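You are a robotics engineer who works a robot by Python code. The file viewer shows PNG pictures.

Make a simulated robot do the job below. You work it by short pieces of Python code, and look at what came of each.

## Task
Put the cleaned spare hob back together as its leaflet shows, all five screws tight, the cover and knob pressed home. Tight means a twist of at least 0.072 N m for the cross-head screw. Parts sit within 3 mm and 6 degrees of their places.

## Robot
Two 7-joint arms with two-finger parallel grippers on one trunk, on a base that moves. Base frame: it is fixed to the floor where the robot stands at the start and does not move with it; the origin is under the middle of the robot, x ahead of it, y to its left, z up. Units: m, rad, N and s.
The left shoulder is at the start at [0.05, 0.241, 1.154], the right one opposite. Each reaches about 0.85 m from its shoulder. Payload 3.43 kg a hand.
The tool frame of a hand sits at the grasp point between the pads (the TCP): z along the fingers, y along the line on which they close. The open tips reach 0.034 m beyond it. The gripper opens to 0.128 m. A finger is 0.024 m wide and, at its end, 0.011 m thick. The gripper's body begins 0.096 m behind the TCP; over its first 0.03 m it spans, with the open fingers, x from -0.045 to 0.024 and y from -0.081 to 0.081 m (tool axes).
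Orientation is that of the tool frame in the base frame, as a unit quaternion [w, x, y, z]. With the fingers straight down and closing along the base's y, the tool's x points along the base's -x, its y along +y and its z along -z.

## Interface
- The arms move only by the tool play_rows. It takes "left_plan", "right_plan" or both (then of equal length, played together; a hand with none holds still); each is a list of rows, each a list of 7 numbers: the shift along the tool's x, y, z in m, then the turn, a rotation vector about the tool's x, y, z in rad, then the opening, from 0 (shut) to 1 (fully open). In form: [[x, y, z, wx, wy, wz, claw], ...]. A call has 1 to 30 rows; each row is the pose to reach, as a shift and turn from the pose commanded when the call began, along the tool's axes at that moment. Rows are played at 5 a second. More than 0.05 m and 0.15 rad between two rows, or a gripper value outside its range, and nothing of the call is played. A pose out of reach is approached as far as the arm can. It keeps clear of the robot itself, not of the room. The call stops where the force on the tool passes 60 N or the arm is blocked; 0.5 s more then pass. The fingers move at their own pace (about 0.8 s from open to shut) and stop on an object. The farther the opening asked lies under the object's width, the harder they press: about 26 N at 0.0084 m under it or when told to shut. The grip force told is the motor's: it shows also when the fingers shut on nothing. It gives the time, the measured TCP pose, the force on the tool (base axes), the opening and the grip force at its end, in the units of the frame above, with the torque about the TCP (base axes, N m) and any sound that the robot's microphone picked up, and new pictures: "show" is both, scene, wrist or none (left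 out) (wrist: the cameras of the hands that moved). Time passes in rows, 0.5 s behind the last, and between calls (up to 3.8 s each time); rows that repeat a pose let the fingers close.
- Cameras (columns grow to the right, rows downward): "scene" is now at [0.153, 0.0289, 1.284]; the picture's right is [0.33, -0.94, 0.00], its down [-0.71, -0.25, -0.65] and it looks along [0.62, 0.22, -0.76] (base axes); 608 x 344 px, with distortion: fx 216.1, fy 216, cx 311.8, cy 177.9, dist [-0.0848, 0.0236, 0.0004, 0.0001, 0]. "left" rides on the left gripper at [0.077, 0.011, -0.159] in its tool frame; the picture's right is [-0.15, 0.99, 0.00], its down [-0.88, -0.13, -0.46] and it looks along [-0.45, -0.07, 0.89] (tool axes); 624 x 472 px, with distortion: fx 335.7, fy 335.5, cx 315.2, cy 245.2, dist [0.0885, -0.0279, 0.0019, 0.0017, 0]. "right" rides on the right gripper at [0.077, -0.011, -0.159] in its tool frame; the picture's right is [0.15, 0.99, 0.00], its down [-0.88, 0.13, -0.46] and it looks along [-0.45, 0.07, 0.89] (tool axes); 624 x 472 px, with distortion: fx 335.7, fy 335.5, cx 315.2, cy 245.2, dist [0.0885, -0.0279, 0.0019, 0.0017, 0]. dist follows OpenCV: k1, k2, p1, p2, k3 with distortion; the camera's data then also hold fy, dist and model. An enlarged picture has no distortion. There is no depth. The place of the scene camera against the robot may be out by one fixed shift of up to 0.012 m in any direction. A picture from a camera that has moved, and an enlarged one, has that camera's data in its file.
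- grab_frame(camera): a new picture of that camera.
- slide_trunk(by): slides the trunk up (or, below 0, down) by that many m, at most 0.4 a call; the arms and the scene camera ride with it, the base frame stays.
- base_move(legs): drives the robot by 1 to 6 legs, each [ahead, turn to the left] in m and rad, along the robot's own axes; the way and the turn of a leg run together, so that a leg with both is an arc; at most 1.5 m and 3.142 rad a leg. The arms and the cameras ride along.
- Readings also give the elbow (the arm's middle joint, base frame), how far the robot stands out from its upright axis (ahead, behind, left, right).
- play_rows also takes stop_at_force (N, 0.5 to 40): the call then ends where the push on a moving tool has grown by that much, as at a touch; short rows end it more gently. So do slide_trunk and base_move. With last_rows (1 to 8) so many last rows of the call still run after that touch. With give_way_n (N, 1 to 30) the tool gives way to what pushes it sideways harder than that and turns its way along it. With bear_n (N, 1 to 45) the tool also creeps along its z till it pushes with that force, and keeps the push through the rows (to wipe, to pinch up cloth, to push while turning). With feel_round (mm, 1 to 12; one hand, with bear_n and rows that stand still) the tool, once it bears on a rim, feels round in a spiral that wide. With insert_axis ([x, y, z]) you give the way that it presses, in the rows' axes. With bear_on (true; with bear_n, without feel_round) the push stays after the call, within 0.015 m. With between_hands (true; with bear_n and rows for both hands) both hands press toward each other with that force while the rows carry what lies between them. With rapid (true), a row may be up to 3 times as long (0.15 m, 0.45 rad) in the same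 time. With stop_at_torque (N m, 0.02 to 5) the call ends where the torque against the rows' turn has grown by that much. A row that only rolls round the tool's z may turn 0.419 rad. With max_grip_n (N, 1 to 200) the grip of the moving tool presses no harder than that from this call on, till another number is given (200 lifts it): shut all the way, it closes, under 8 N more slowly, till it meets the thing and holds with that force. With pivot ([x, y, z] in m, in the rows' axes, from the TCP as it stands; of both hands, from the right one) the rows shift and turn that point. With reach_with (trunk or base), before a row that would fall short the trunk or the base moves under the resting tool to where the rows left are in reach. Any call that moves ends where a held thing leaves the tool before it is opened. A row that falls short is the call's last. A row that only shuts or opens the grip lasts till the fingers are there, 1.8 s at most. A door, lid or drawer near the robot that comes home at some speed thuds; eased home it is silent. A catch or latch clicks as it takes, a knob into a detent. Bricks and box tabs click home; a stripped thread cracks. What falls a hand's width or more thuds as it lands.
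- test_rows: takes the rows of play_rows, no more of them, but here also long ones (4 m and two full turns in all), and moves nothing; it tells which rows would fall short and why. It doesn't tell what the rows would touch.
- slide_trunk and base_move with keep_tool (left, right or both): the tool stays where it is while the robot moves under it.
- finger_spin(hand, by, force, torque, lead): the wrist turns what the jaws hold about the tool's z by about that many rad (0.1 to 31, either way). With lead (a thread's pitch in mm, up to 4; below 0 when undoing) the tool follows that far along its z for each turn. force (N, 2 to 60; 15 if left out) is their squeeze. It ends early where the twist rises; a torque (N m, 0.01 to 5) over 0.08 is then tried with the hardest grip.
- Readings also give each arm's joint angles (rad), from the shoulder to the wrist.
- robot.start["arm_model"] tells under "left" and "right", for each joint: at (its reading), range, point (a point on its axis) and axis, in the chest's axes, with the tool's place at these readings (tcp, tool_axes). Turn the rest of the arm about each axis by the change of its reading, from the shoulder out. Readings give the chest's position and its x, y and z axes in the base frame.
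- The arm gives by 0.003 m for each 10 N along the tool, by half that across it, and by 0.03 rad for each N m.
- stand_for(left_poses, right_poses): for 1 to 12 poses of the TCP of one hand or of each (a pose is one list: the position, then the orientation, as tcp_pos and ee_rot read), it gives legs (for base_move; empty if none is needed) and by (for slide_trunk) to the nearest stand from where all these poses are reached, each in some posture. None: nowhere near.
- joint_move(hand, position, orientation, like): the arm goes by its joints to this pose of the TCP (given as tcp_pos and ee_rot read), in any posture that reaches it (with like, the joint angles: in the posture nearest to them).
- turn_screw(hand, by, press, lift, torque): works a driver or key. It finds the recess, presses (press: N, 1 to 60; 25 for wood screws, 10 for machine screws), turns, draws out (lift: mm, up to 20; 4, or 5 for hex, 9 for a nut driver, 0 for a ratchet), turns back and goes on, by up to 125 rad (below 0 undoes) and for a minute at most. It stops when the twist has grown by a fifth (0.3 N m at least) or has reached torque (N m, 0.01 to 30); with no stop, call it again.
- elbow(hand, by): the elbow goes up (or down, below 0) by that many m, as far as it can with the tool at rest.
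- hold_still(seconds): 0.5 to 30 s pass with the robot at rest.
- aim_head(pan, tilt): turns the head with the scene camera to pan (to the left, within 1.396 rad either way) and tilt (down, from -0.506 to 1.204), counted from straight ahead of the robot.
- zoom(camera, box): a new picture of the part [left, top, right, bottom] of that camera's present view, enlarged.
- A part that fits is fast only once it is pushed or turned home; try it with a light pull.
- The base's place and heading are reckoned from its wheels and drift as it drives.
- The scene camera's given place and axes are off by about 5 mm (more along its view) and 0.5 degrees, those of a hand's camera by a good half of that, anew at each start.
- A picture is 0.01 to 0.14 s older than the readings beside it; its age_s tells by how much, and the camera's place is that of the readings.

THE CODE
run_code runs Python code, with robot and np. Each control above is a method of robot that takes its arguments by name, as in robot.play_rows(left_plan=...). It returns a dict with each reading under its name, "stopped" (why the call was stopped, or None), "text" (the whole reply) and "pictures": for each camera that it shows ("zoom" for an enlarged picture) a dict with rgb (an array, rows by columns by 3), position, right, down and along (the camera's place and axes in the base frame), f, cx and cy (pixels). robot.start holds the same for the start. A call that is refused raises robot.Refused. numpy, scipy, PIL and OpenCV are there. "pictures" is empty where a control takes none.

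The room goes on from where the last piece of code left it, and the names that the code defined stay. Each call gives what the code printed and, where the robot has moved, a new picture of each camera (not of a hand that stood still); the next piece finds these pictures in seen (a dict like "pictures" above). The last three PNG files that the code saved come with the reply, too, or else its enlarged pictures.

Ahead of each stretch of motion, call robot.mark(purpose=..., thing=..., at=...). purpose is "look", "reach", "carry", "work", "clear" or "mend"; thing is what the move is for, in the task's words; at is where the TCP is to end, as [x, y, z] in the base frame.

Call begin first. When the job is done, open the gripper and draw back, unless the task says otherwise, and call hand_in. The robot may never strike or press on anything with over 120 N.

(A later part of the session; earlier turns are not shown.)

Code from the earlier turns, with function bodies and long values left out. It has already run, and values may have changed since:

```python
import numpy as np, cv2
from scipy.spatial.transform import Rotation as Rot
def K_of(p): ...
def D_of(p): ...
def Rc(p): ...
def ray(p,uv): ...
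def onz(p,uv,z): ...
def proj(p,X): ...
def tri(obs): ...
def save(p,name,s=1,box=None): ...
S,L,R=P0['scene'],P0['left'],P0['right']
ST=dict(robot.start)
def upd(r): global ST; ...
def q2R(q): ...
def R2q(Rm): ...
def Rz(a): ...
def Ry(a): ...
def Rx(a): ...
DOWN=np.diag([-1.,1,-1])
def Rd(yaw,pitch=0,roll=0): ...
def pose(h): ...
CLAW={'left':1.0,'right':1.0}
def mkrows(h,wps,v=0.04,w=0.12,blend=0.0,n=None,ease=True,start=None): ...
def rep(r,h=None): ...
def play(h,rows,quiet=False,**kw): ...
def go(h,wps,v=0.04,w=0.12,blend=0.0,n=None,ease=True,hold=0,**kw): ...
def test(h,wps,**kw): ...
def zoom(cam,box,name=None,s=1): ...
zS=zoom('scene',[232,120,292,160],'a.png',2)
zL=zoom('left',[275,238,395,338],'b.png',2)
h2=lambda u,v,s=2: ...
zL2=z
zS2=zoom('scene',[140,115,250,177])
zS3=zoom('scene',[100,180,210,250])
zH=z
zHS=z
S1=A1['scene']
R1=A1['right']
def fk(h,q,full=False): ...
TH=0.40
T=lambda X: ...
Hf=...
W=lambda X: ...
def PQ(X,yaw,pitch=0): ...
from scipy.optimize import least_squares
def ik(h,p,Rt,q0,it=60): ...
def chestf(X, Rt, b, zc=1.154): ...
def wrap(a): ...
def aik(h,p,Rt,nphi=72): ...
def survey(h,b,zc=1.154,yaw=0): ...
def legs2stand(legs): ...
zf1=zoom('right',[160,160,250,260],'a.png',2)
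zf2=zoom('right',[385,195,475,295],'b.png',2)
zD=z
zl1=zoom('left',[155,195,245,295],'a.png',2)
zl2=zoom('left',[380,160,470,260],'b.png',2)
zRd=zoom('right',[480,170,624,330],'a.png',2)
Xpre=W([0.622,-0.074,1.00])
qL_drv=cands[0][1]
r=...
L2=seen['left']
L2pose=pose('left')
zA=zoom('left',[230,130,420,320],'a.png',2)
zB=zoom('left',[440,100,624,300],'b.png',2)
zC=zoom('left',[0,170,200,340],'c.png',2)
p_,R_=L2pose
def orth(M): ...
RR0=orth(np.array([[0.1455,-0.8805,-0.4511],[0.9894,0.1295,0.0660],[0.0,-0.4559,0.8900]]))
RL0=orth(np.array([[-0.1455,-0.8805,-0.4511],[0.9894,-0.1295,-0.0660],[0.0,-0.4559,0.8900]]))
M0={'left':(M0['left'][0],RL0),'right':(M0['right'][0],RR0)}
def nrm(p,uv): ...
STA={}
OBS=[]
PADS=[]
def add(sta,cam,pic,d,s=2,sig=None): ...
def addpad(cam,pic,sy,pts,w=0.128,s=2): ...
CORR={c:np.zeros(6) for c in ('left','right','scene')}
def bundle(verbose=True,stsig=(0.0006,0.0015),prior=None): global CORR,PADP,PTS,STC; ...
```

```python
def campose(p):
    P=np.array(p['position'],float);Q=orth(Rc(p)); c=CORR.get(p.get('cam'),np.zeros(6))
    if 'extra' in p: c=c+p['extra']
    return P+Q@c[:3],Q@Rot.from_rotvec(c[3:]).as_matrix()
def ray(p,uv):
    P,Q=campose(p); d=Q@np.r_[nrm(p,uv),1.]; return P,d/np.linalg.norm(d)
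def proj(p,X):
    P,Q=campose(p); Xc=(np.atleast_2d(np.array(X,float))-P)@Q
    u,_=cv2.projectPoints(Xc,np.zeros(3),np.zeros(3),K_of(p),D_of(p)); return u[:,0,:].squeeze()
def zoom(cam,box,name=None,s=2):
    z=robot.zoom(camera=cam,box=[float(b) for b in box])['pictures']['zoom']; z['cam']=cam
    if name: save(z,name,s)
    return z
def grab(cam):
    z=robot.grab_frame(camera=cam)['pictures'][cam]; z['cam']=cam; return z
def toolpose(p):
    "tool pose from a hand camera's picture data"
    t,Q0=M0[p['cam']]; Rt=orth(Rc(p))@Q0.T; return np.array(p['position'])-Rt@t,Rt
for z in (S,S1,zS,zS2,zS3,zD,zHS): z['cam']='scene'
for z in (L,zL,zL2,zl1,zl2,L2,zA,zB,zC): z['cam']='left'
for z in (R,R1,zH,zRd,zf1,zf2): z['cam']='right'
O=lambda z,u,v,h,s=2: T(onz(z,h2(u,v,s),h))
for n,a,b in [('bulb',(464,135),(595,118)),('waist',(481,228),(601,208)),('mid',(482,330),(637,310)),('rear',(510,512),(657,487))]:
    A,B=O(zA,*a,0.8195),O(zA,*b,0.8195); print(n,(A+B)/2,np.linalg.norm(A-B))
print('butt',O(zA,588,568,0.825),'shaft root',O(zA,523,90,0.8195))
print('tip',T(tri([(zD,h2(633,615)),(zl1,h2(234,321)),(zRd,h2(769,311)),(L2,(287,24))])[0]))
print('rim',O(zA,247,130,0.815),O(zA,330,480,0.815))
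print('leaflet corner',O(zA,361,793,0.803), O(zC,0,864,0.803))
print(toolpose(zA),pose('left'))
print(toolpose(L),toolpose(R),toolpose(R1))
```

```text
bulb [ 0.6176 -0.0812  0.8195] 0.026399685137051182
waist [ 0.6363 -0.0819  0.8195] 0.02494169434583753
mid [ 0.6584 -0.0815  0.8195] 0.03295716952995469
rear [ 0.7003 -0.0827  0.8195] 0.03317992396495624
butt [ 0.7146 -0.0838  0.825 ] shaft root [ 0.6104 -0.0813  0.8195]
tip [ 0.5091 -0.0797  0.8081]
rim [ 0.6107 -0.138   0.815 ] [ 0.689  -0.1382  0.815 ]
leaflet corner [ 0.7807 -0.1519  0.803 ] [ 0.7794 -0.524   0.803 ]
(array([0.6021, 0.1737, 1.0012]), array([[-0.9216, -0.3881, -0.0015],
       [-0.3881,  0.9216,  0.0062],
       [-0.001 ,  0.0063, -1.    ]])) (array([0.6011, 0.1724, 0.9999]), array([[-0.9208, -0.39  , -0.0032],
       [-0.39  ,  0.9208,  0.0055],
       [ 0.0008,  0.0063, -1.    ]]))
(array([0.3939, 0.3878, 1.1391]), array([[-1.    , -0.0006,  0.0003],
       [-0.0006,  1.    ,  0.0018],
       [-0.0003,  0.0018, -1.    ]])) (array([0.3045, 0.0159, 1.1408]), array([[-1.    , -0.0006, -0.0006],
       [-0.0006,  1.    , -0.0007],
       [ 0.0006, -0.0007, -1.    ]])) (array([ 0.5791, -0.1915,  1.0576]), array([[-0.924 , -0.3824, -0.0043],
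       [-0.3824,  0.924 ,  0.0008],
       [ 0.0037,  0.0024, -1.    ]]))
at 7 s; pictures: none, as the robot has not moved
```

```python
CMD={'left':(Xpre.copy(),Rd(TH)),'right':(np.array([0.58,-0.19,1.06]),Rd(0.39))}
def ypr(Rm):
    e=Rot.from_matrix(Rm@DOWN.T).as_euler('ZYX'); return np.array([e[0],-e[1],e[2]])
LAST={}
def actual(h):
    LAST[h]=grab(h); return toolpose(LAST[h])
def err(h):
    p,Rm=actual(h); e=p-CMD[h][0]; a=Rot.from_matrix(Rm@CMD[h][1].T).as_rotvec()
    print('  %s actual(table) %s ypr %s  err mm %s mrad %s q %s'%(h,T(p),ypr(Rz(-TH)@Rm).round(4),(T(e)*1000).round(2),(T(a)*1000).round(1),np.round(ST[h+'_joint angles'],2)))
    return e,a
def rep(r,h=None):
    for hh in ([h] if h else ['left','right']):
        print(hh,'F',T(ST[hh+'_ft_force']).round(1),'M',T(ST[hh+'_moment']).round(2),'w',ST[hh+'_gripper_width'],'g',ST[hh+'_grasp_force'])
    known=('t:','left_','right_','trunk travel','robot x','stands out','chest','head pan')
    ex=[l for l in r['text'].split('\n') if not l.startswith(known)]
    print('  t',r.get('t'),'stopped:',r['stopped'],'|',' / '.join(ex))
def apply_row(h,row):
    p,Rm=CMD[h]; CMD[h]=(p+Rm@np.array(row[:3]),Rm@Rot.from_rotvec(row[3:6]).as_matrix()); CLAW[h]=row[6]
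def play(h,rows,quiet=False,**kw):
    r=upd(robot.play_rows(**{h+'_plan':rows},**kw)); apply_row(h,rows[-1])
    if not quiet: rep(r,h); err(h)
    if r['stopped'] or any(k in kw for k in('bear_n','give_way_n')): CMD[h]=actual(h)
    return r
def go(h,wps,v=0.04,w=0.12,blend=0.0,n=None,ease=True,hold=0,**kw):
    rows=mkrows(h,wps,v,w,blend,n,ease,start=CMD[h]); rows+= [rows[-1]]*hold
    return play(h,rows,**kw)
def test(h,wps,**kw):
    r=robot.test_rows(**{h+'_plan':mkrows(h,wps,start=CMD[h],**kw)}); print(r['text']); return r
def RT(yaw,pitch=0,roll=0): return Rd(yaw+TH,pitch,roll)
def mark(purpose,thing,X): robot.mark(purpose=purpose,thing=thing,at=[float(a) for a in X])
cl=lambda w: float(np.clip(w/0.128,0,1))
Rg=RT(-0.02,0.087)
r=go('left',[(W([0.624,-0.082,0.92]),Rg,cl(0.034)),(W([0.624,-0.082,0.875]),Rg,None)],v=0.025)
z=zoom('left',[200,110,440,290],'a.png'); zE=z
```

```text
left F [ 0.6  0.1 -0.3] M [-0.06 -0.03  0.04] w 0.0334 g 0.2
  t 8.7 stopped: None | left joints allow a turn about the tool's z of: [4.014, -1.92]
  left actual(table) [ 0.6236 -0.082   0.8763] ypr [-0.0206  0.0857  0.003 ]  err mm [-0.35  0.    1.32] mrad [ 3.   1.3 -0.3] q [ 1.54  0.37 -1.68  1.06  1.53 -1.41  1.08]
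at 9 s; pictures: scene, left, a.png
```

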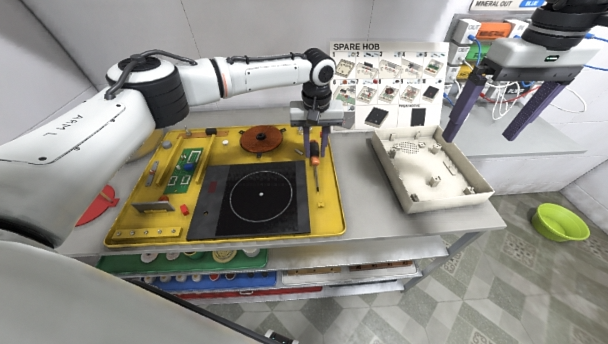

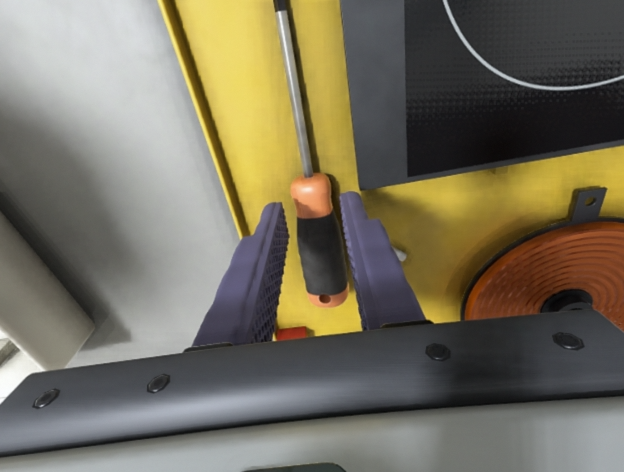

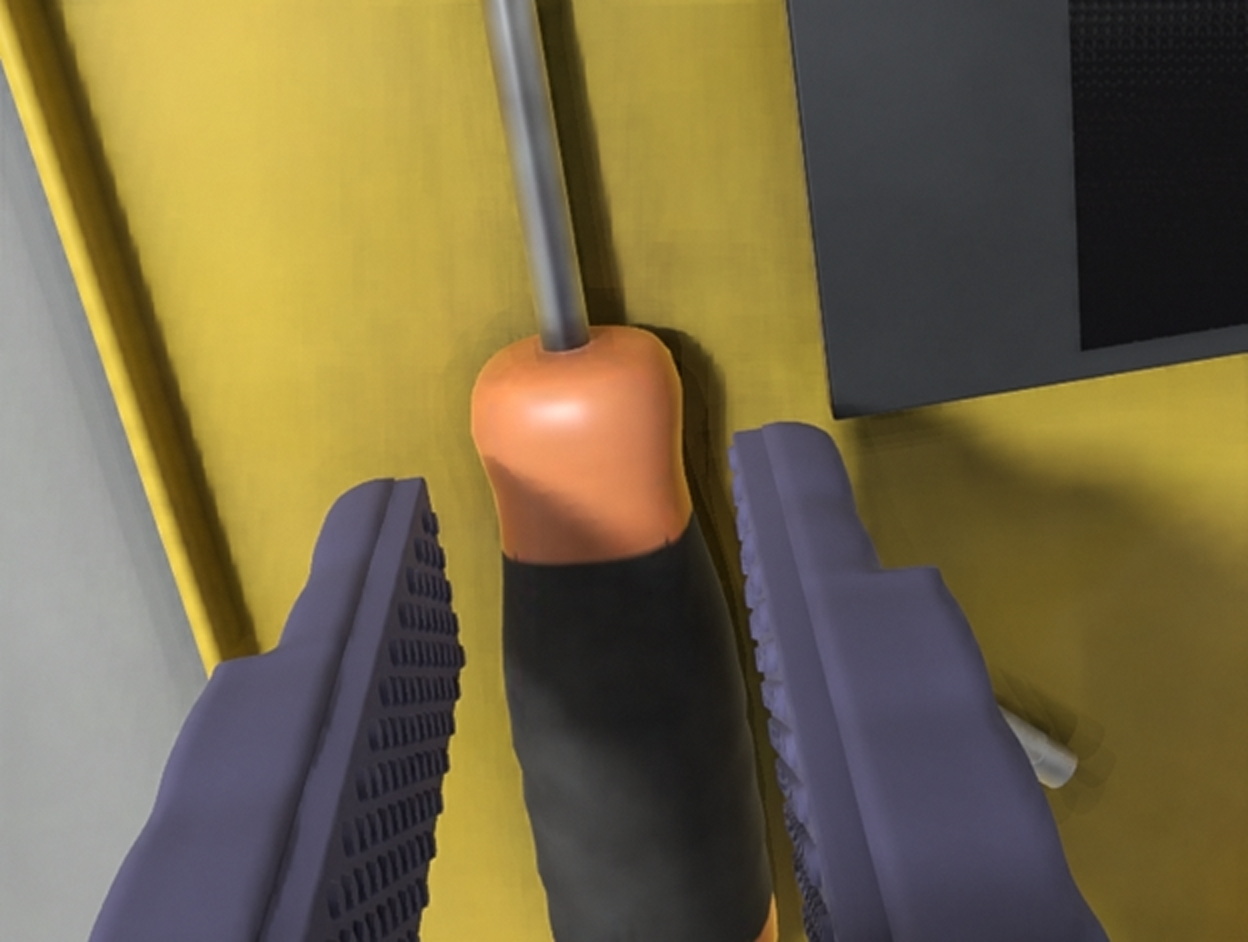

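```python
def intool(z,u,v,axis,val,s=2):
    p,Rm=toolpose(z); o,d=ray(z,h2(u,v,s)); o=Rm.T@(o-p); d=Rm.T@d; return o+d*(val-o[axis])/d[axis]
for n,a,b in [('bulb',(471,405),(682,390)),('waist',(503,553),(692,512))]:
    A,B=O(zE,*a,0.8185),O(zE,*b,0.8185); print(n,(A+B)/2,np.linalg.norm(A-B))
print('cover',O(zE,834,418,0.824),T(PTS['covFR']))
for uv in [(423,478),(734,433),(825,432),(878,568),(936,567),(278,648),(218,661),(1000,700),(1100,935)]: print(uv,intool(zE,*uv,0,0.012)*1000)
print(intool(zE,423,478,2,0.034)*1000,intool(zE,734,433,2,0.034)*1000)
```

```text
bulb [ 0.6173 -0.0822  0.8185] 0.026405084055784546
waist [ 0.6362 -0.0828  0.8185] 0.025323431331333156
cover [ 0.6232 -0.0512  0.824 ] [ 0.6234 -0.05    0.8232]
(423, 478) [ 12.     -17.6699  32.8463]
(734, 433) [12.     17.7146 32.9748]
(825, 432) [12.     27.4576 28.9783]
(878, 568) [12.     27.8524 -9.4836]
(936, 567) [ 12.      32.8074 -11.0091]
(278, 648) [ 12.     -27.5507  -8.9039]
(218, 661) [ 12.     -33.0301  -9.9778]
(1000, 700) [ 12.      33.2216 -37.1837]
(1100, 935) [ 12.      32.9749 -68.2524]
[ 11.6053 -17.8518  34.    ] [11.6495 17.7445 34.    ]
at 9 s; pictures: none, as the robot has not moved
```

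```python
Xg=W([0.624,-0.0824,0.8410])
rows=mkrows('left',[(Xg,Rg,None)],v=0.012,start=CMD['left'])
rows+=[rows[-1][:6]+[0.0]]
r=play('left',rows)
z=zoom('left',[200,110,440,290],'a.png')
```

```text
left F [-0.7 -0.1 -0.3] M [-0.03 -0.02  0.03] w 0.0264 g 25.9
  t 10.5 stopped: None | left joints allow a turn about the tool's z of: [4.014, -1.92]
  left actual(table) [ 0.6255 -0.0837  0.8431] ypr [-0.0203  0.0848  0.001 ]  err mm [ 1.52 -1.27  2.06] mrad [ 1.1  2.2 -0.2] q [ 1.48  0.36 -1.69  1.03  1.5  -1.36  1.08]
at 11 s; pictures: scene, left, a.png
```

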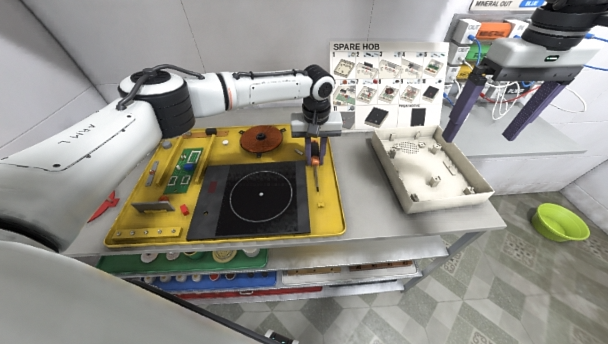

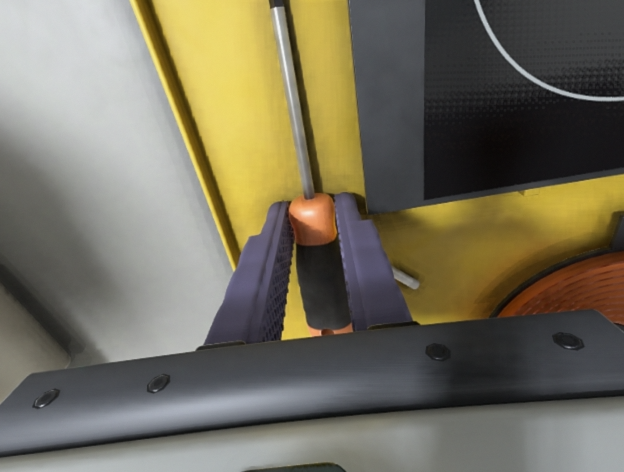

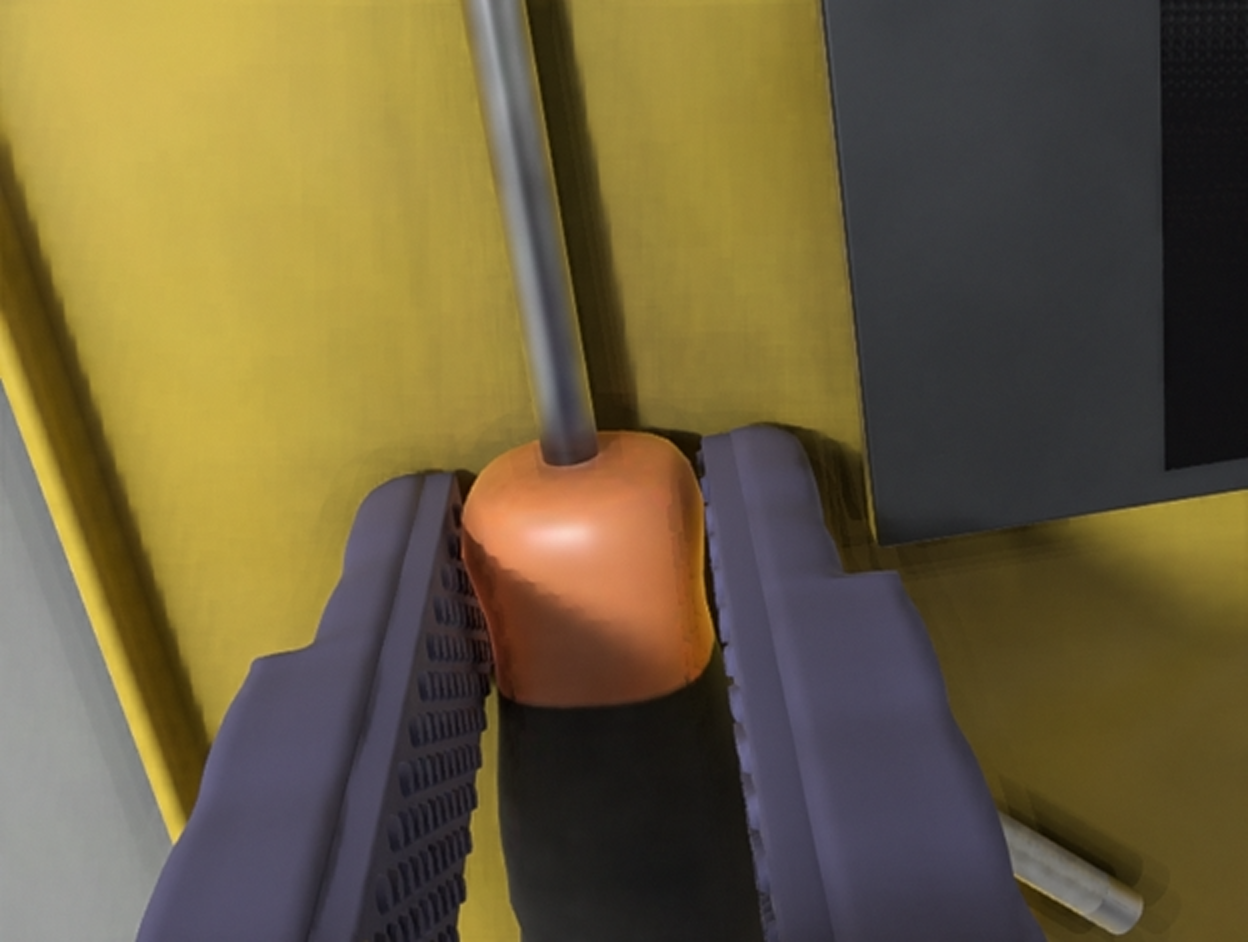

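```python
print('cover',O(z,879,547,0.824)); DRV_PICK=toolpose(LAST['left'])
def emu(h,b,seq,maxrows=30):
    "test rows as if the robot stood at b (table frame)"
    ch=np.array(ST['chest position']); hd=ST['robot x, y, heading'][2]; p0,R0=CMD[h]; rows=[]
    for X,yaw in seq:
        p,Rt=chestf(X,Rd(yaw),b,ch[2]); p=Rz(hd)@p+ch; Rt=Rz(hd)@Rt
        rows.append([float(a) for a in list(R0.T@(p-p0))+list(Rot.from_matrix(R0.T@Rt).as_rotvec())+[0.5]])
    print(b,robot.test_rows(**{h+'_plan':rows})['text'])
seq=[([0.62,0.1,0.95],0),([0.66,-0.2,0.95],0),([0.675,-0.41,0.93],0.06),([0.71,-0.405,0.86],0.06),([0.675,-0.41,0.93],0.06),([0.46,-0.42,0.93],0.06),([0.46,-0.42,0.86],0.06),([0.51,-0.42,1.02],0.06),([0.646,-0.487,1.02],0.06),([0.677,-0.454,0.99],0.06),([0.64,-0.2,0.95],0),([0.62,0.1,0.95],0),([0.40,0.42,0.93],0),([0.40,0.42,0.85],0),([0.63,0.33,0.85],0),([0.744,0.22,0.85],0),([0.79,-0.05,0.85],0)]
for b in [(0.07,0.05,0.6),(0.07,0.04,0.8),(0.07,0.02,1.0),(0.07,0.0,1.2)]: emu('right',b,seq)
```

```text
cover [ 0.6259 -0.0525  0.824 ]
(0.07, 0.05, 0.6) right hand would fall short: row 3, 4, 5, 6, 7, 8, 9, 10, 11, 13 (row 3: joint 7 at its end (1 is at the shoulder); short by 0.037 m and 0.017 rad; another posture of the arm reaches the last pose; with reach_with the robot looks for a place from which the rows are in reach)
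(0.07, 0.04, 0.8) right hand would fall short: row 3, 4, 5, 6, 7, 8, 9, 10, 11 (row 3: joint 7 at its end (1 is at the shoulder); short by 0.053 m and 0.017 rad; another posture of the arm reaches the last pose; with reach_with the robot looks for a place from which the rows are in reach)
(0.07, 0.02, 1.0) right hand would fall short: row 3, 4, 5, 6, 7, 8, 9, 10, 11 (row 3: joint 7 at its end (1 is at the shoulder); short by 0.069 m and 0.035 rad; another posture of the arm reaches the last pose; with reach_with the robot looks for a place from which the rows are in reach)
(0.07, 0.0, 1.2) right hand would fall short: row 3, 4, 5, 6, 7, 8, 9, 10, 11, 12 (row 3: joint 2, 6 at its end (1 is at the shoulder); short by 0.17 m and 0.052 rad; another posture of the arm reaches the last pose; with reach_with the robot looks for a place from which the rows are in reach)
at 11 s; pictures: scene
```

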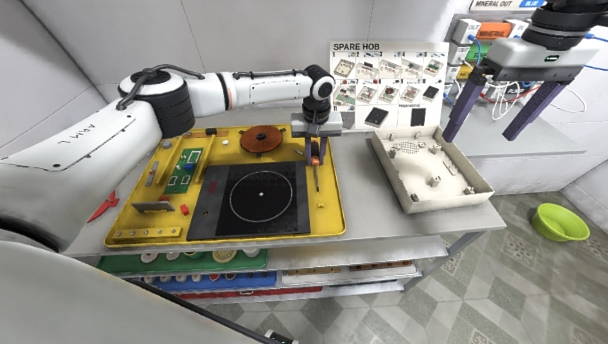

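```python
ch=np.array(ST['chest position'])
def best(h,X,Rt,near=None,k=1,minm=0.0):
    hd=ST['robot x, y, heading'][2]; ch=np.array(ST['chest position'])
    o=[x for x in aik(h,Rz(-hd)@(np.array(X)-ch),Rz(-hd)@Rt,144) if x[0]>minm]
    o.sort(key=(lambda x:-x[0]) if near is None else (lambda x:np.abs(x[1]-near).sum()))
    return o[:k]
qL=np.array(ST['left_joint angles'])
for X,yaw in [([0.33,0.22,1.04],-1.1),([0.38,0.22,1.04],-0.8),([0.42,0.24,1.04],-0.6),([0.38,-0.08,1.02],-1.1),([0.42,-0.05,1.02],-0.9)]:
    Rt=Rd(yaw,np.pi/2); print(X,yaw,best('left',X,Rt,qL,1,0.25),best('left',X,Rt))
    test('left',[(CMD['left'][0]+[0,0,0.09],None,None),(X,Rt,None)])
qR=np.array(ST['right_joint angles'])
for x in best('right',[0.45,-0.38,1.05],Rd(-1.3),np.array([1.8,0.8,-1.8,1.5,1.7,-1.5,1.0]),3,0.2): print(x)
```

```text
[0.33, 0.22, 1.04] -1.1 [] [(np.float64(0.19594046460924863), array([-0.2178,  0.252 ,  0.6963,  2.3173,  1.9485, -1.5015, -0.8807]), array([ 0.0008,  0.3308, -0.2933]))]
every row is in reach
[0.38, 0.22, 1.04] -0.8 [] [(np.float64(0.08484315302504486), array([-0.25  ,  0.1726,  0.6082,  2.4284,  1.6408, -1.2342, -0.8093]), array([-0.0092,  0.3056, -0.2981]))]
every row is in reach
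[0.42, 0.24, 1.04] -0.6 [] [(np.float64(0.07649044578850317), array([-0.2235,  0.1569,  0.5368,  2.4368,  1.4042, -1.0735, -0.72  ]), array([-0.0008,  0.2997, -0.3008]))]
every row is in reach
[0.38, -0.08, 1.02] -1.1 [] [(np.float64(0.20981378538899298), array([-0.1241, -0.1557, -0.3759,  2.3035,  0.8695, -1.0495, -0.7872]), array([ 0.0307,  0.1858, -0.3051]))]
every row is in reach
[0.42, -0.05, 1.02] -0.9 [] [(np.float64(0.20434435828211006), array([-0.1238, -0.1488, -0.3622,  2.3089,  0.7073, -0.9209, -0.6909]), array([ 0.0308,  0.1881, -0.3055]))]
every row is in reach
(np.float64(0.24379025407288824), array([ 2.0612,  1.1229, -1.8047,  1.6514,  1.7969, -1.7633,  1.8266]), array([ 0.1861, -0.5121,  0.0674]))
(np.float64(0.21196410100348717), array([ 1.9891,  1.1288, -1.7095,  1.6514,  1.7693, -1.7952,  1.8336]), array([ 0.1887, -0.5128,  0.0586]))
(np.float64(0.2754147041938275), array([ 2.1306,  1.1142, -1.8973,  1.6514,  1.8246, -1.7317,  1.8188]), array([ 0.1836, -0.511 ,  0.0762]))
at 11 s; pictures: scene
```

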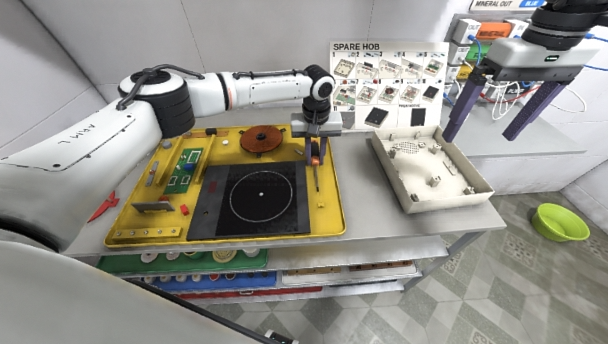

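```python
XW=np.array([0.36,0.22,1.04]); RW=Rd(-1.1,np.pi/2)
wps=[(CMD['left'][0]+[0,0,0.10],None,None),(XW,RW,None)]
test('left',wps,blend=0.03)
mark('carry','screwdriver',XW)
r=go('left',wps,blend=0.03); print(ST['left_elbow'],ST['stands out'])
```

```text
every row is in reach
left F [0.  0.5 0.5] M [ 0.    0.01 -0.01] w 0.0003 g 20.4
  t 12.6 stopped: stopped in row 9 (left hand): the held thing left the tool; the commanded pose is now the measured one | left joints allow a turn about the tool's z of: [4.189, -1.92] / stopped in row 9 (left hand): the held thing left the tool; the commanded pose is now the measured one
  left actual(table) [ 0.5739 -0.0483  0.9656] ypr [-0.2539  0.4063 -0.2295]  err mm [ 156.66 -110.74  -74.38] mrad [836.3 876.  895.2] q [ 1.67  0.85 -1.62  1.84  1.36 -1.2   1.15]
[0.2705, 0.4615, 1.1711] [0.627, 0.28, 0.522, 0.411]
at 13 s; pictures: scene, left
```

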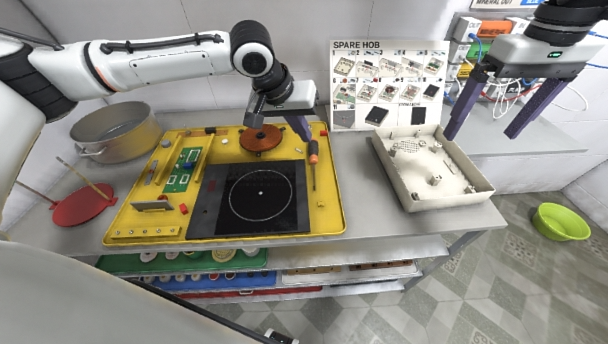

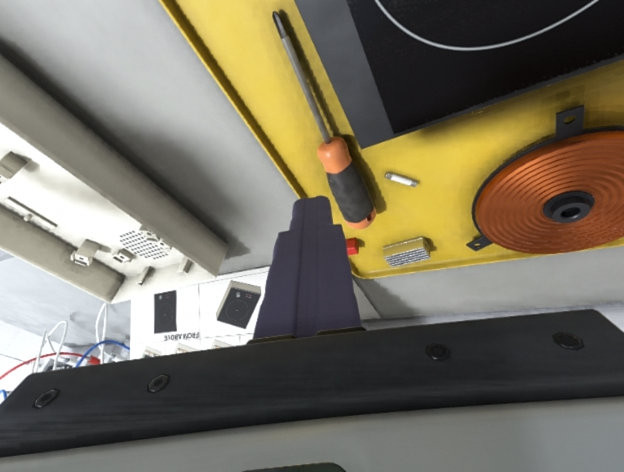

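```python
zF=zoom('left',[230,0,470,290],'a.png')
zG=zoom('scene',[285,125,345,200],'b.png')
print(r['text'])
```

```text
t: 12.6
left_tcp_pos: [0.5469, 0.1798, 0.9647]
left_ee_rot: [0.209, -0.049, 0.972, -0.097]
left_ft_force: [-0.2, 0.5, 0.5]
left_moment: [0.0, 0.01, -0.01]
left_gripper_width: 0.0003
left_grasp_force: 20.4
left_joint angles: [1.67, 0.846, -1.62, 1.843, 1.363, -1.204, 1.147]
left_elbow: [0.2705, 0.4615, 1.1711]
right_tcp_pos: [0.5788, -0.1899, 1.0582]
right_ee_rot: [0.0, -0.193, 0.981, -0.001]
right_ft_force: [0.4, 0.8, -0.4]
right_moment: [-0.01, 0.01, 0.01]
right_gripper_width: 0.128
right_grasp_force: 0.0
right_joint angles: [1.854, 0.414, -1.609, 1.031, -1.386, 1.768, -2.901]
right_elbow: [0.3321, -0.3475, 1.2329]
left joints allow a turn about the tool's z of: [4.189, -1.92]
trunk travel left (down, up): [-0.322, 0.079]
robot x, y, heading: [-0.0035, -0.0002, 0.001]
stands out: [0.627, 0.28, 0.522, 0.411]
chest position: [-0.0005, 0.0003, 1.1519]
chest axes: [[1.0, -0.0001, 0.0001], [0.0001, 1.0, 0.0], [-0.0001, 0.0, 1.0]]
head pan, tilt: [0.335, 0.857]
stopped in row 9 (left hand): the held thing left the tool; the commanded pose is now the measured one
at 13 s; pictures: a.png, b.png
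```

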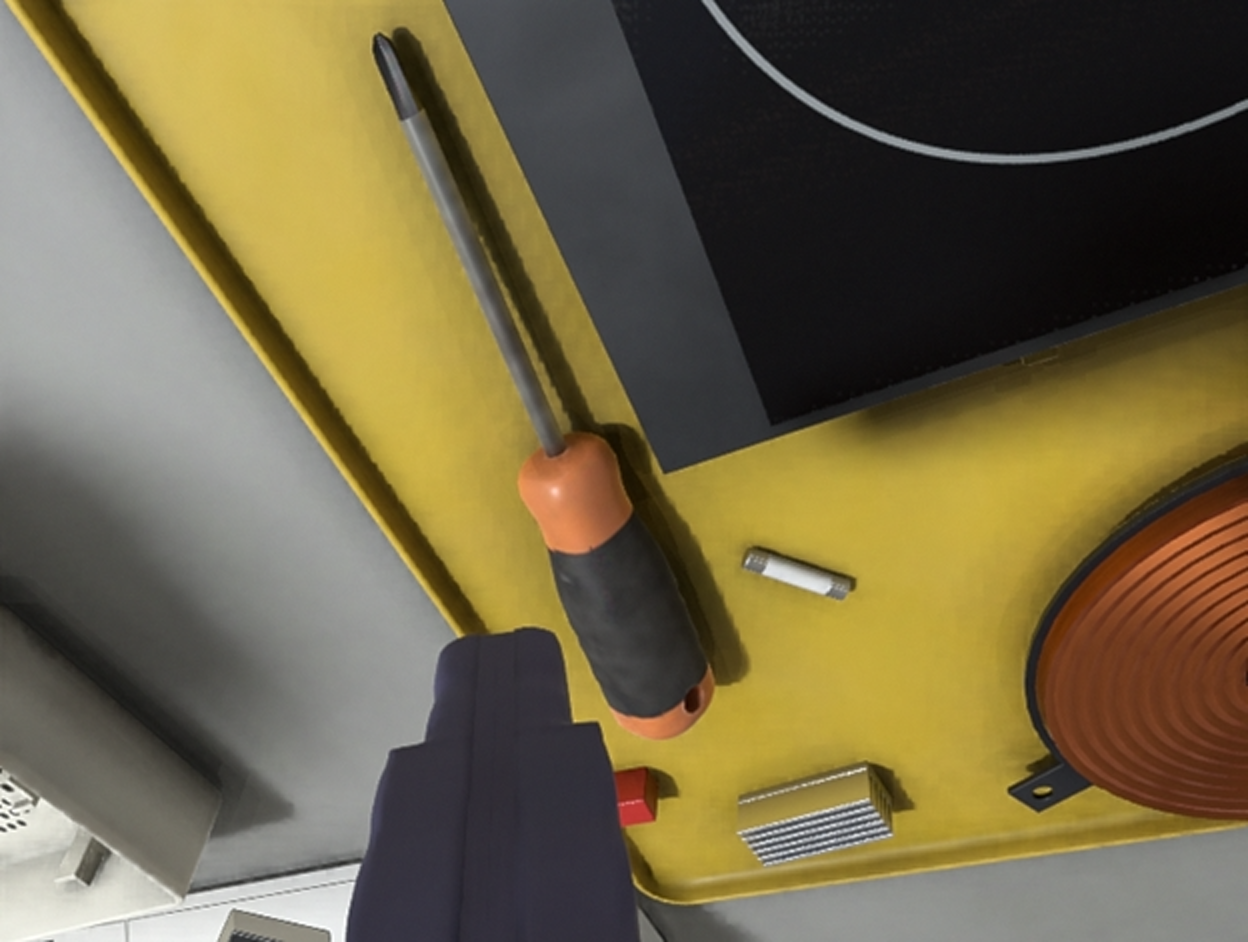

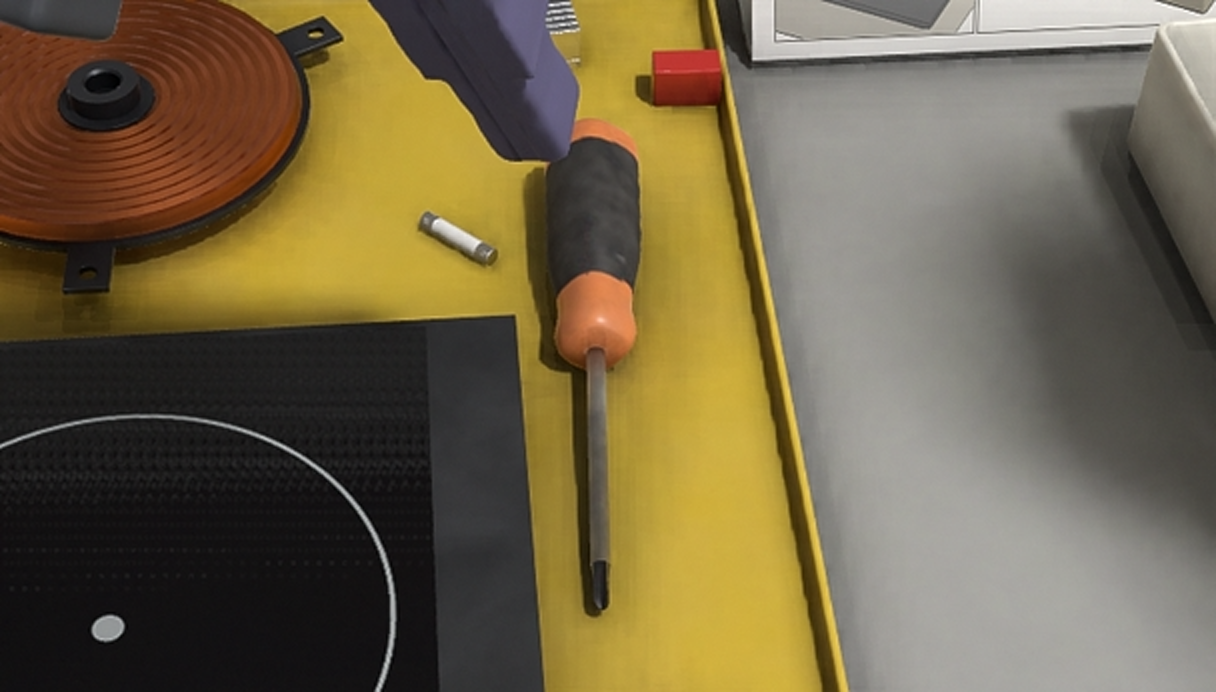

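```python
print('root old',T(tri([(zD,h2(613,359)),(zA,h2(523,90)),(zE,h2(565,345)),(z,h2(568,459))])[0]))
print('cover',O(zF,666,473,0.824),'fuse',O(zF,796,573,0.808),T(PTS['fuseC']))
print('cover scene',O(zG,515,316,0.824))
for n,a,b in [('tip',(382,35),(601,609)),('root',(556,450),(597,348)),('band',(411,114),(600,562))]:
    X,e=tri([(zF,h2(*a)),(zG,h2(*b))]); print(n,T(X),e)
for n,a,b in [('bulb',(519,490),(620,455)),('mid',(572,630),(672,575)),('rear',(612,712),(708,660))]:
    A,B=O(zF,*a,0.821),O(zF,*b,0.821); print(n,(A+B)/2,np.linalg.norm(A-B))
for n,a,b in [('bulb',(556,327),(637,327)),('mid',(548,235),(640,235)),('rear',(547,175),(639,170))]:
    A,B=O(zG,*a,0.821),O(zG,*b,0.821); print(n,(A+B)/2,np.linalg.norm(A-B))
print('fuse near end',O(zF,744,558,0.808))
```

```text
root old [ 0.6117 -0.0824  0.8161]
cover [ 0.6231 -0.051   0.824 ] fuse [ 0.6806 -0.0335  0.808 ] [ 0.6809 -0.0322  0.8079]
cover scene [ 0.6226 -0.0497  0.824 ]
tip [ 0.5085 -0.0699  0.8105] [0.0005, 0.0005]
root [ 0.6073 -0.076   0.822 ] [0.0001, 0.0001]
band [ 0.523  -0.0706  0.815 ] [0.0004, 0.0004]
bulb [ 0.6155 -0.0763  0.821 ] 0.03030040182148781
mid [ 0.6634 -0.0817  0.821 ] 0.038171281894784755
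rear [ 0.7005 -0.0844  0.821 ] 0.04016278900543333
bulb [ 0.6183 -0.0767  0.821 ] 0.027137134143414843
mid [ 0.664  -0.0794  0.821 ] 0.0322074880440641
rear [ 0.6973 -0.0817  0.821 ] 0.03334232226152901
fuse near end [ 0.6698 -0.0459  0.808 ]
at 13 s; pictures: none, as the robot has not moved
```

```python
Rg=RT(-0.068)
mark('mend','screwdriver',W([0.659,-0.0797,0.84]))
CLAW['left']=0.0
r=go('left',[(W([0.659,-0.0797,0.92]),Rg,cl(0.041)),(W([0.659,-0.0797,0.880]),Rg,None)],v=0.03,blend=0.015)
zE2=zoom('left',[200,110,440,290],'a.png')
```

```text
left F [ 0.7  0.3 -0.3] M [ 0.   -0.02 -0.05] w 0.0409 g 0.0
  t 14.7 stopped: None | left joints allow a turn about the tool's z of: [3.665, -2.269]
  left actual(table) [ 0.6596 -0.0803  0.8806] ypr [-0.0664 -0.0039  0.0092]  err mm [ 0.58 -0.64  0.6 ] mrad [9.5 3.3 1.6] q [ 1.53  0.2  -1.63  0.61  1.6  -1.5   0.75]
at 15 s; pictures: scene, left, a.png
```

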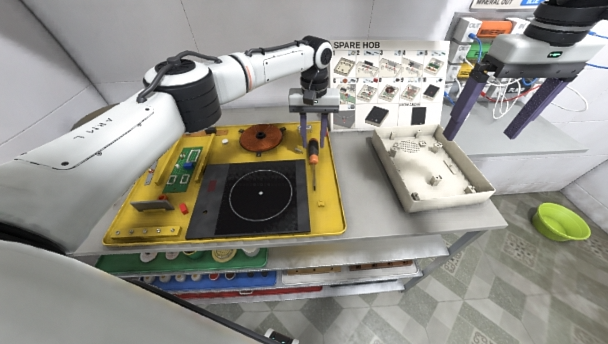

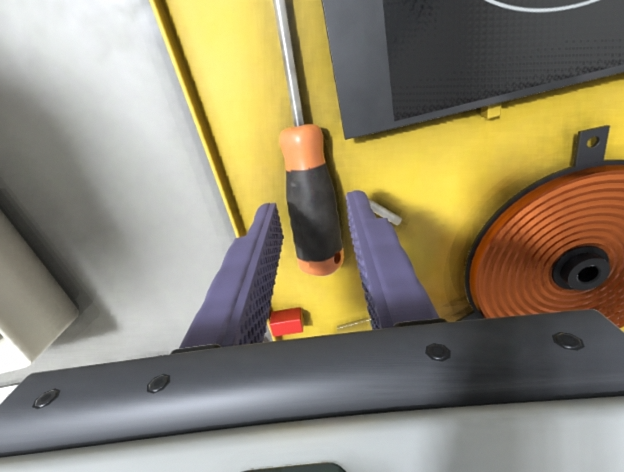

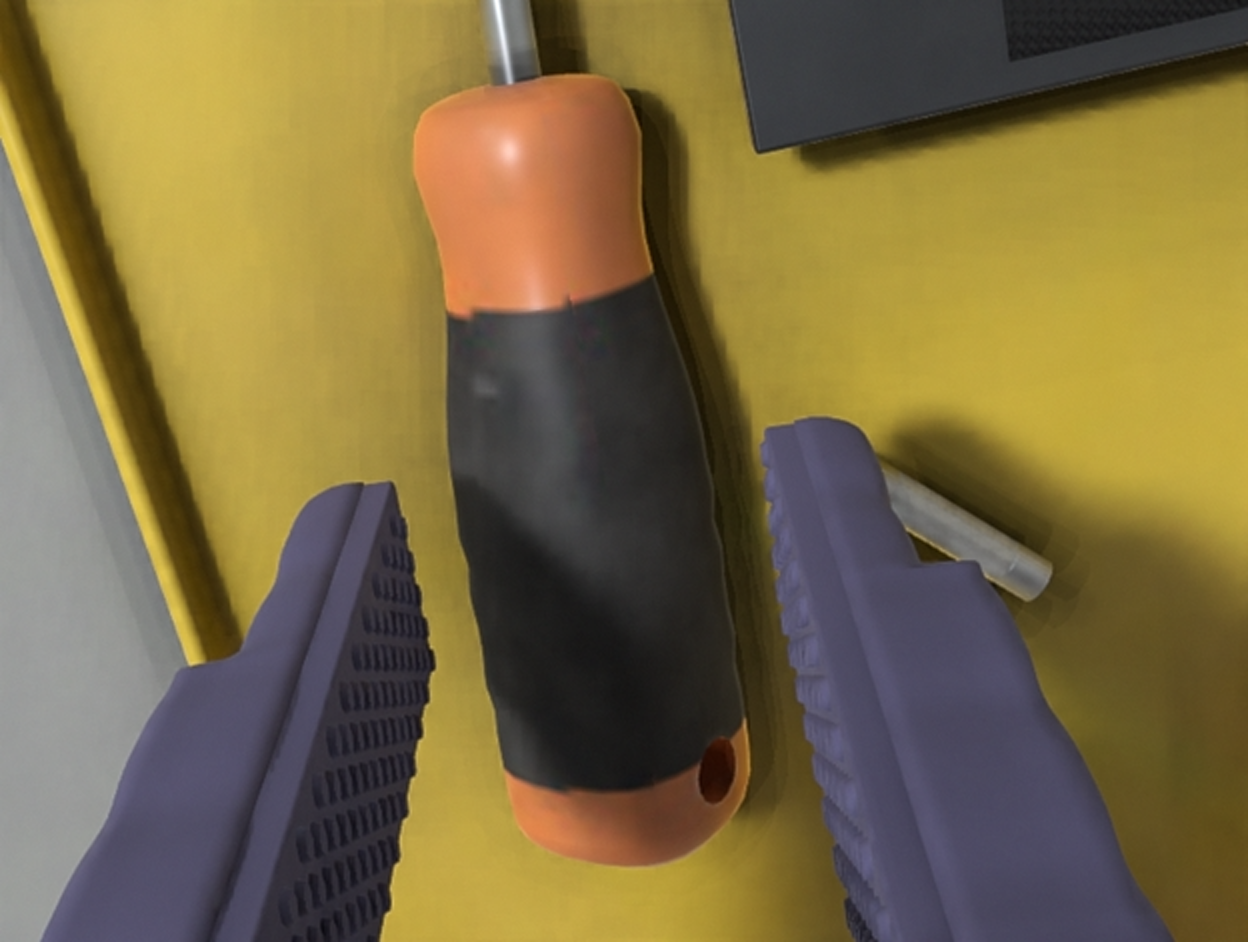

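```python
A,B=O(zE2,453,485,0.8215),O(zE2,710,460,0.8215); print((A+B)/2,np.linalg.norm(A-B),'cover',O(zE2,758,153,0.824))
def zrows(h,zs,claw=None,xy=None):
    "rows to the given absolute heights, from the commanded pose"
    p,Rm=CMD[h]; out=[]
    for zz in zs:
        X=p.copy(); X[2]=zz
        if xy is not None: X[:2]=xy[:2]
        out.append([float(a) for a in Rm.T@(X-p)]+[0,0,0,CLAW[h] if claw is None else claw])
    return out
rows=zrows('left',[0.868,0.856,0.847,0.843,0.8415,0.8405,0.8395,0.8385,0.8375,0.8365],xy=W([0.659,-0.0797,0]))
r=play('left',rows,stop_at_force=3); print(ST['left_tcp_pos'])
```

```text
[ 0.6586 -0.0813  0.8215] 0.03321460965583616 cover [ 0.6238 -0.0523  0.824 ]
left F [0.7 1.  0.1] M [-0.01 -0.01 -0.01] w 0.0409 g 0.1
  t 18.1 stopped: stopped in row 10 (left hand): the force on the tool changed by as much as was asked; the commanded pose now lies on the row's line, as far along as the tool got | left joints allow a turn about the tool's z of: [3.665, -2.269] / stopped in row 10 (left hand): the force on the tool changed by as much as was asked; the commanded pose now lies on the row's line, as far along as the tool got
  left actual(table) [ 0.6592 -0.0795  0.8398] ypr [-0.0659 -0.0048  0.0089]  err mm [0.25 0.19 3.34] mrad [9.2 4.2 2.1] q [ 1.46  0.18 -1.63  0.56  1.57 -1.44  0.72]
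[0.6385, 0.1843, 0.838]
at 18 s; pictures: scene, left
```

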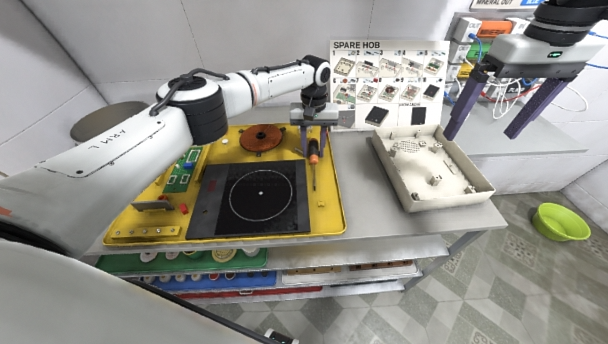

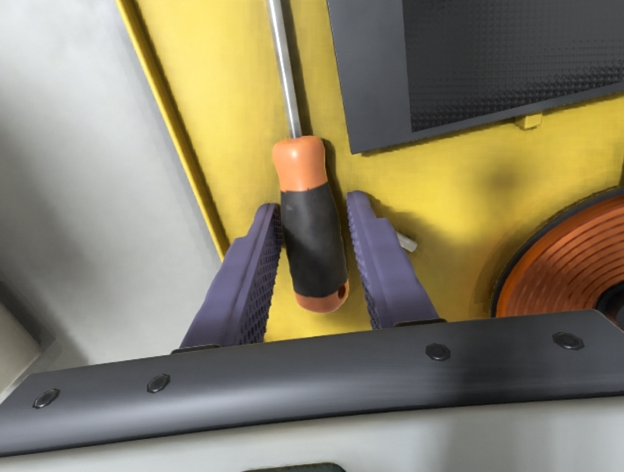

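```python
CMD['left']=(W([0.659,-0.0797,0.839]),Rg)
rows=zrows('left',[0.8397])+zrows('left',[0.8397],claw=0.0)+zrows('left',[0.843,0.851,0.862,0.875],claw=0.0)
r=play('left',rows)
z=zoom('left',[200,60,440,330],'a.png'); z2=zoom('scene',[280,100,350,200],'b.png')
```

```text
left F [-0.3  0.5 -1.2] M [-0.02 -0.02 -0.01] w 0.0329 g 26.5
  t 20.0 stopped: None | left joints allow a turn about the tool's z of: [3.665, -2.269]
  left actual(table) [ 0.6603 -0.0786  0.8753] ypr [-0.0649 -0.0032  0.0091]  err mm [1.32 1.14 0.26] mrad [9.3 2.6 3.1] q [ 1.51  0.2  -1.6   0.61  1.57 -1.51  0.74]
at 20 s; pictures: scene, left, a.png, b.png
```

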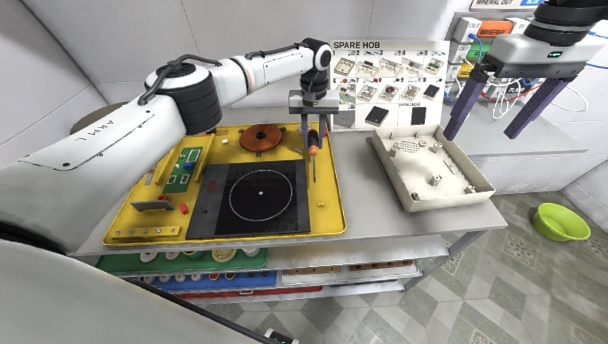

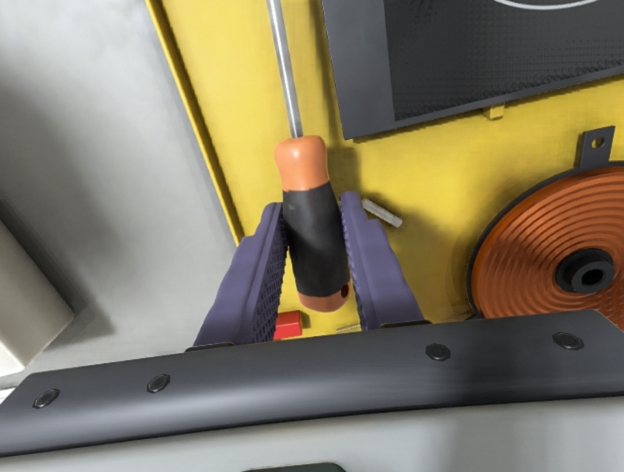

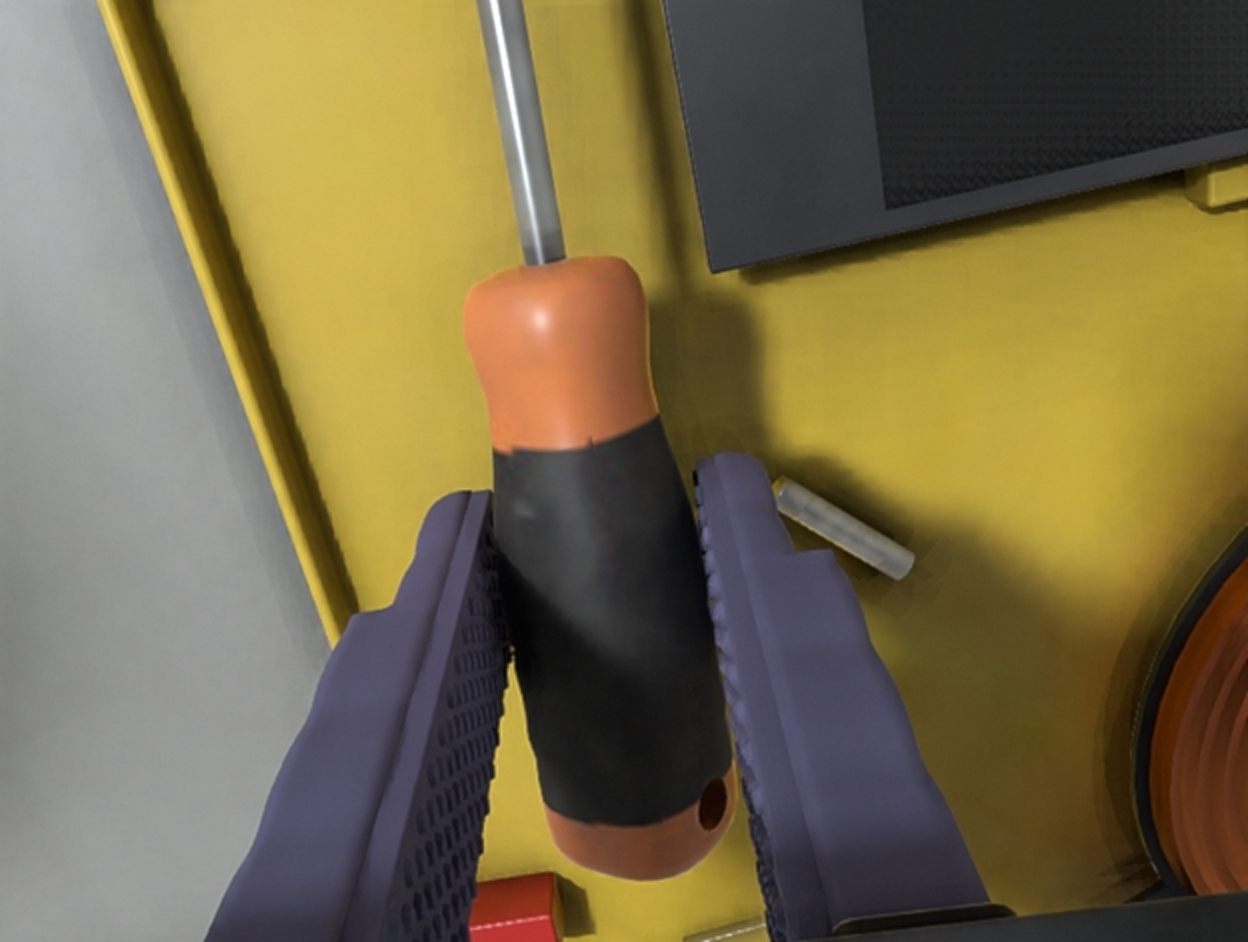

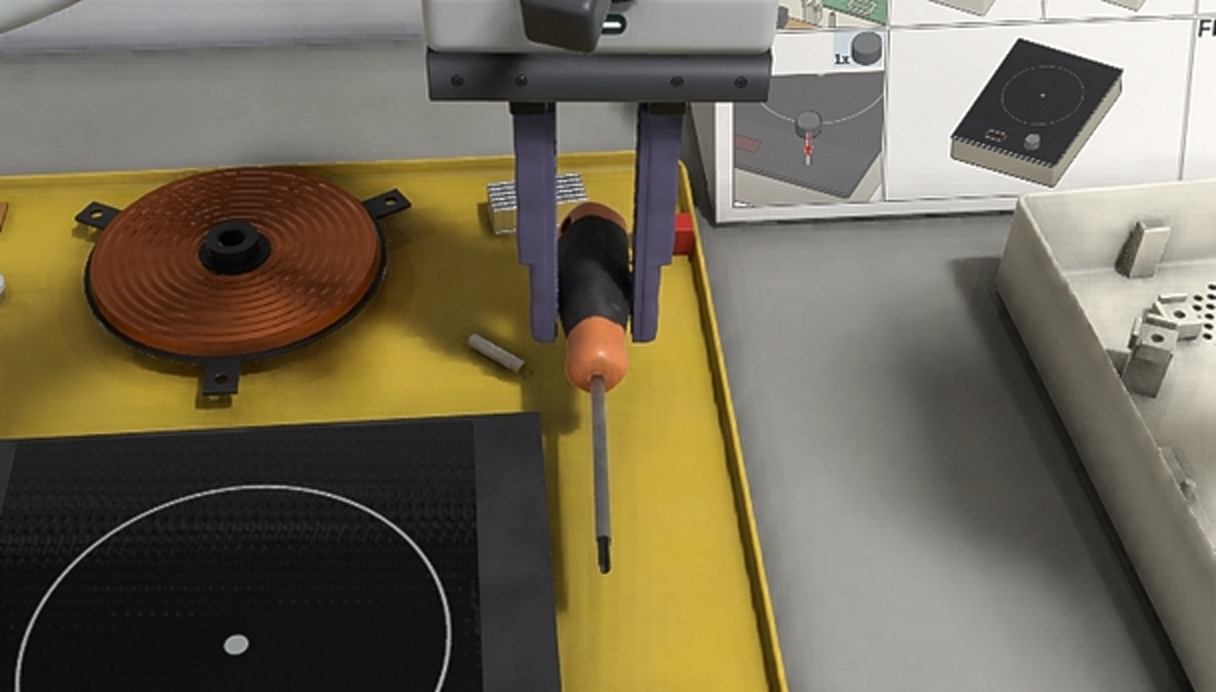

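```python
DRV_PICK=(W([0.659,-0.0797,0.8397]),Rg); zDrvRef=z
XW=np.array([0.36,0.22,1.07]); RW=Rd(-1.1,np.pi/2-0.087)
wps=[(CMD['left'][0]+[-0.01,0,0.07],None,None),(XW,RW,None)]
test('left',wps,blend=0.03)
mark('carry','screwdriver',XW)
r=go('left',wps,blend=0.03,w=0.11); print(ST['left_elbow'],ST['stands out'])
```

```text
every row is in reach
left F [-0.5 -0.7 -1.6] M [-0.   -0.01  0.01] w 0.033 g 26.2
  t 24.5 stopped: None | left joints allow a turn about the tool's z of: [2.269, -4.538]
  left actual(table) [0.4183 0.0609 1.0731] ypr [-1.4671  1.4736 -0.0259]  err mm [ 1.03 -1.55  3.11] mrad [10.   3.3  7.1] q [ 1.94  1.91 -2.1   2.32  2.84 -0.64 -1.52]
[-0.0253, 0.5379, 1.1164] [0.627, 0.28, 0.605, 0.411]
at 25 s; pictures: scene, left
```

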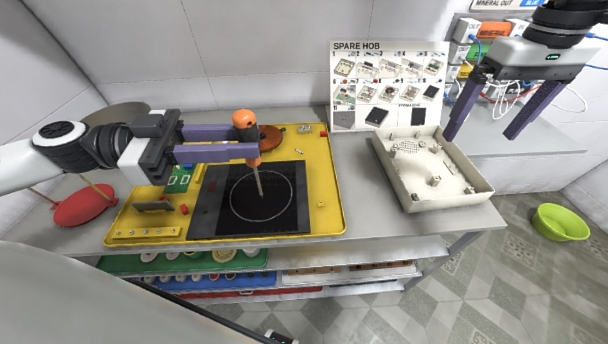

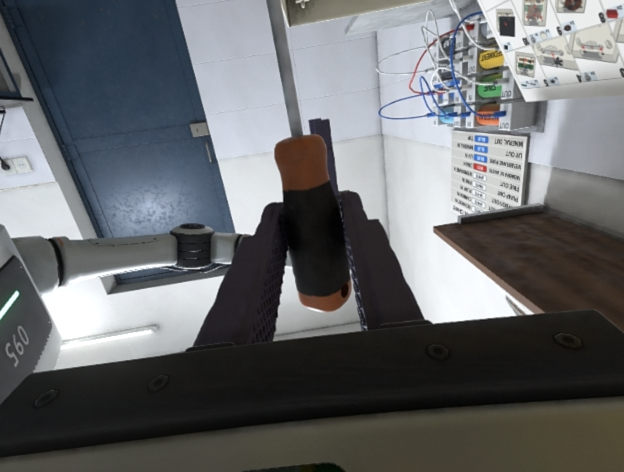

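```python
robot.mark(purpose='look',thing='room to turn the base',at=[float(a) for a in XW])
r=upd(robot.aim_head(pan=1.39,tilt=0.55)); S2=r['pictures']['scene']; S2['cam']='scene'; save(S2,'a.png',2)
print({k:v for k,v in S2.items() if k in('position','along')})
```

```text
{'position': array([0.0887, 0.1014, 1.3137]), 'along': array([ 0.1544,  0.8386, -0.5224])}
at 26 s; pictures: scene, a.png
```

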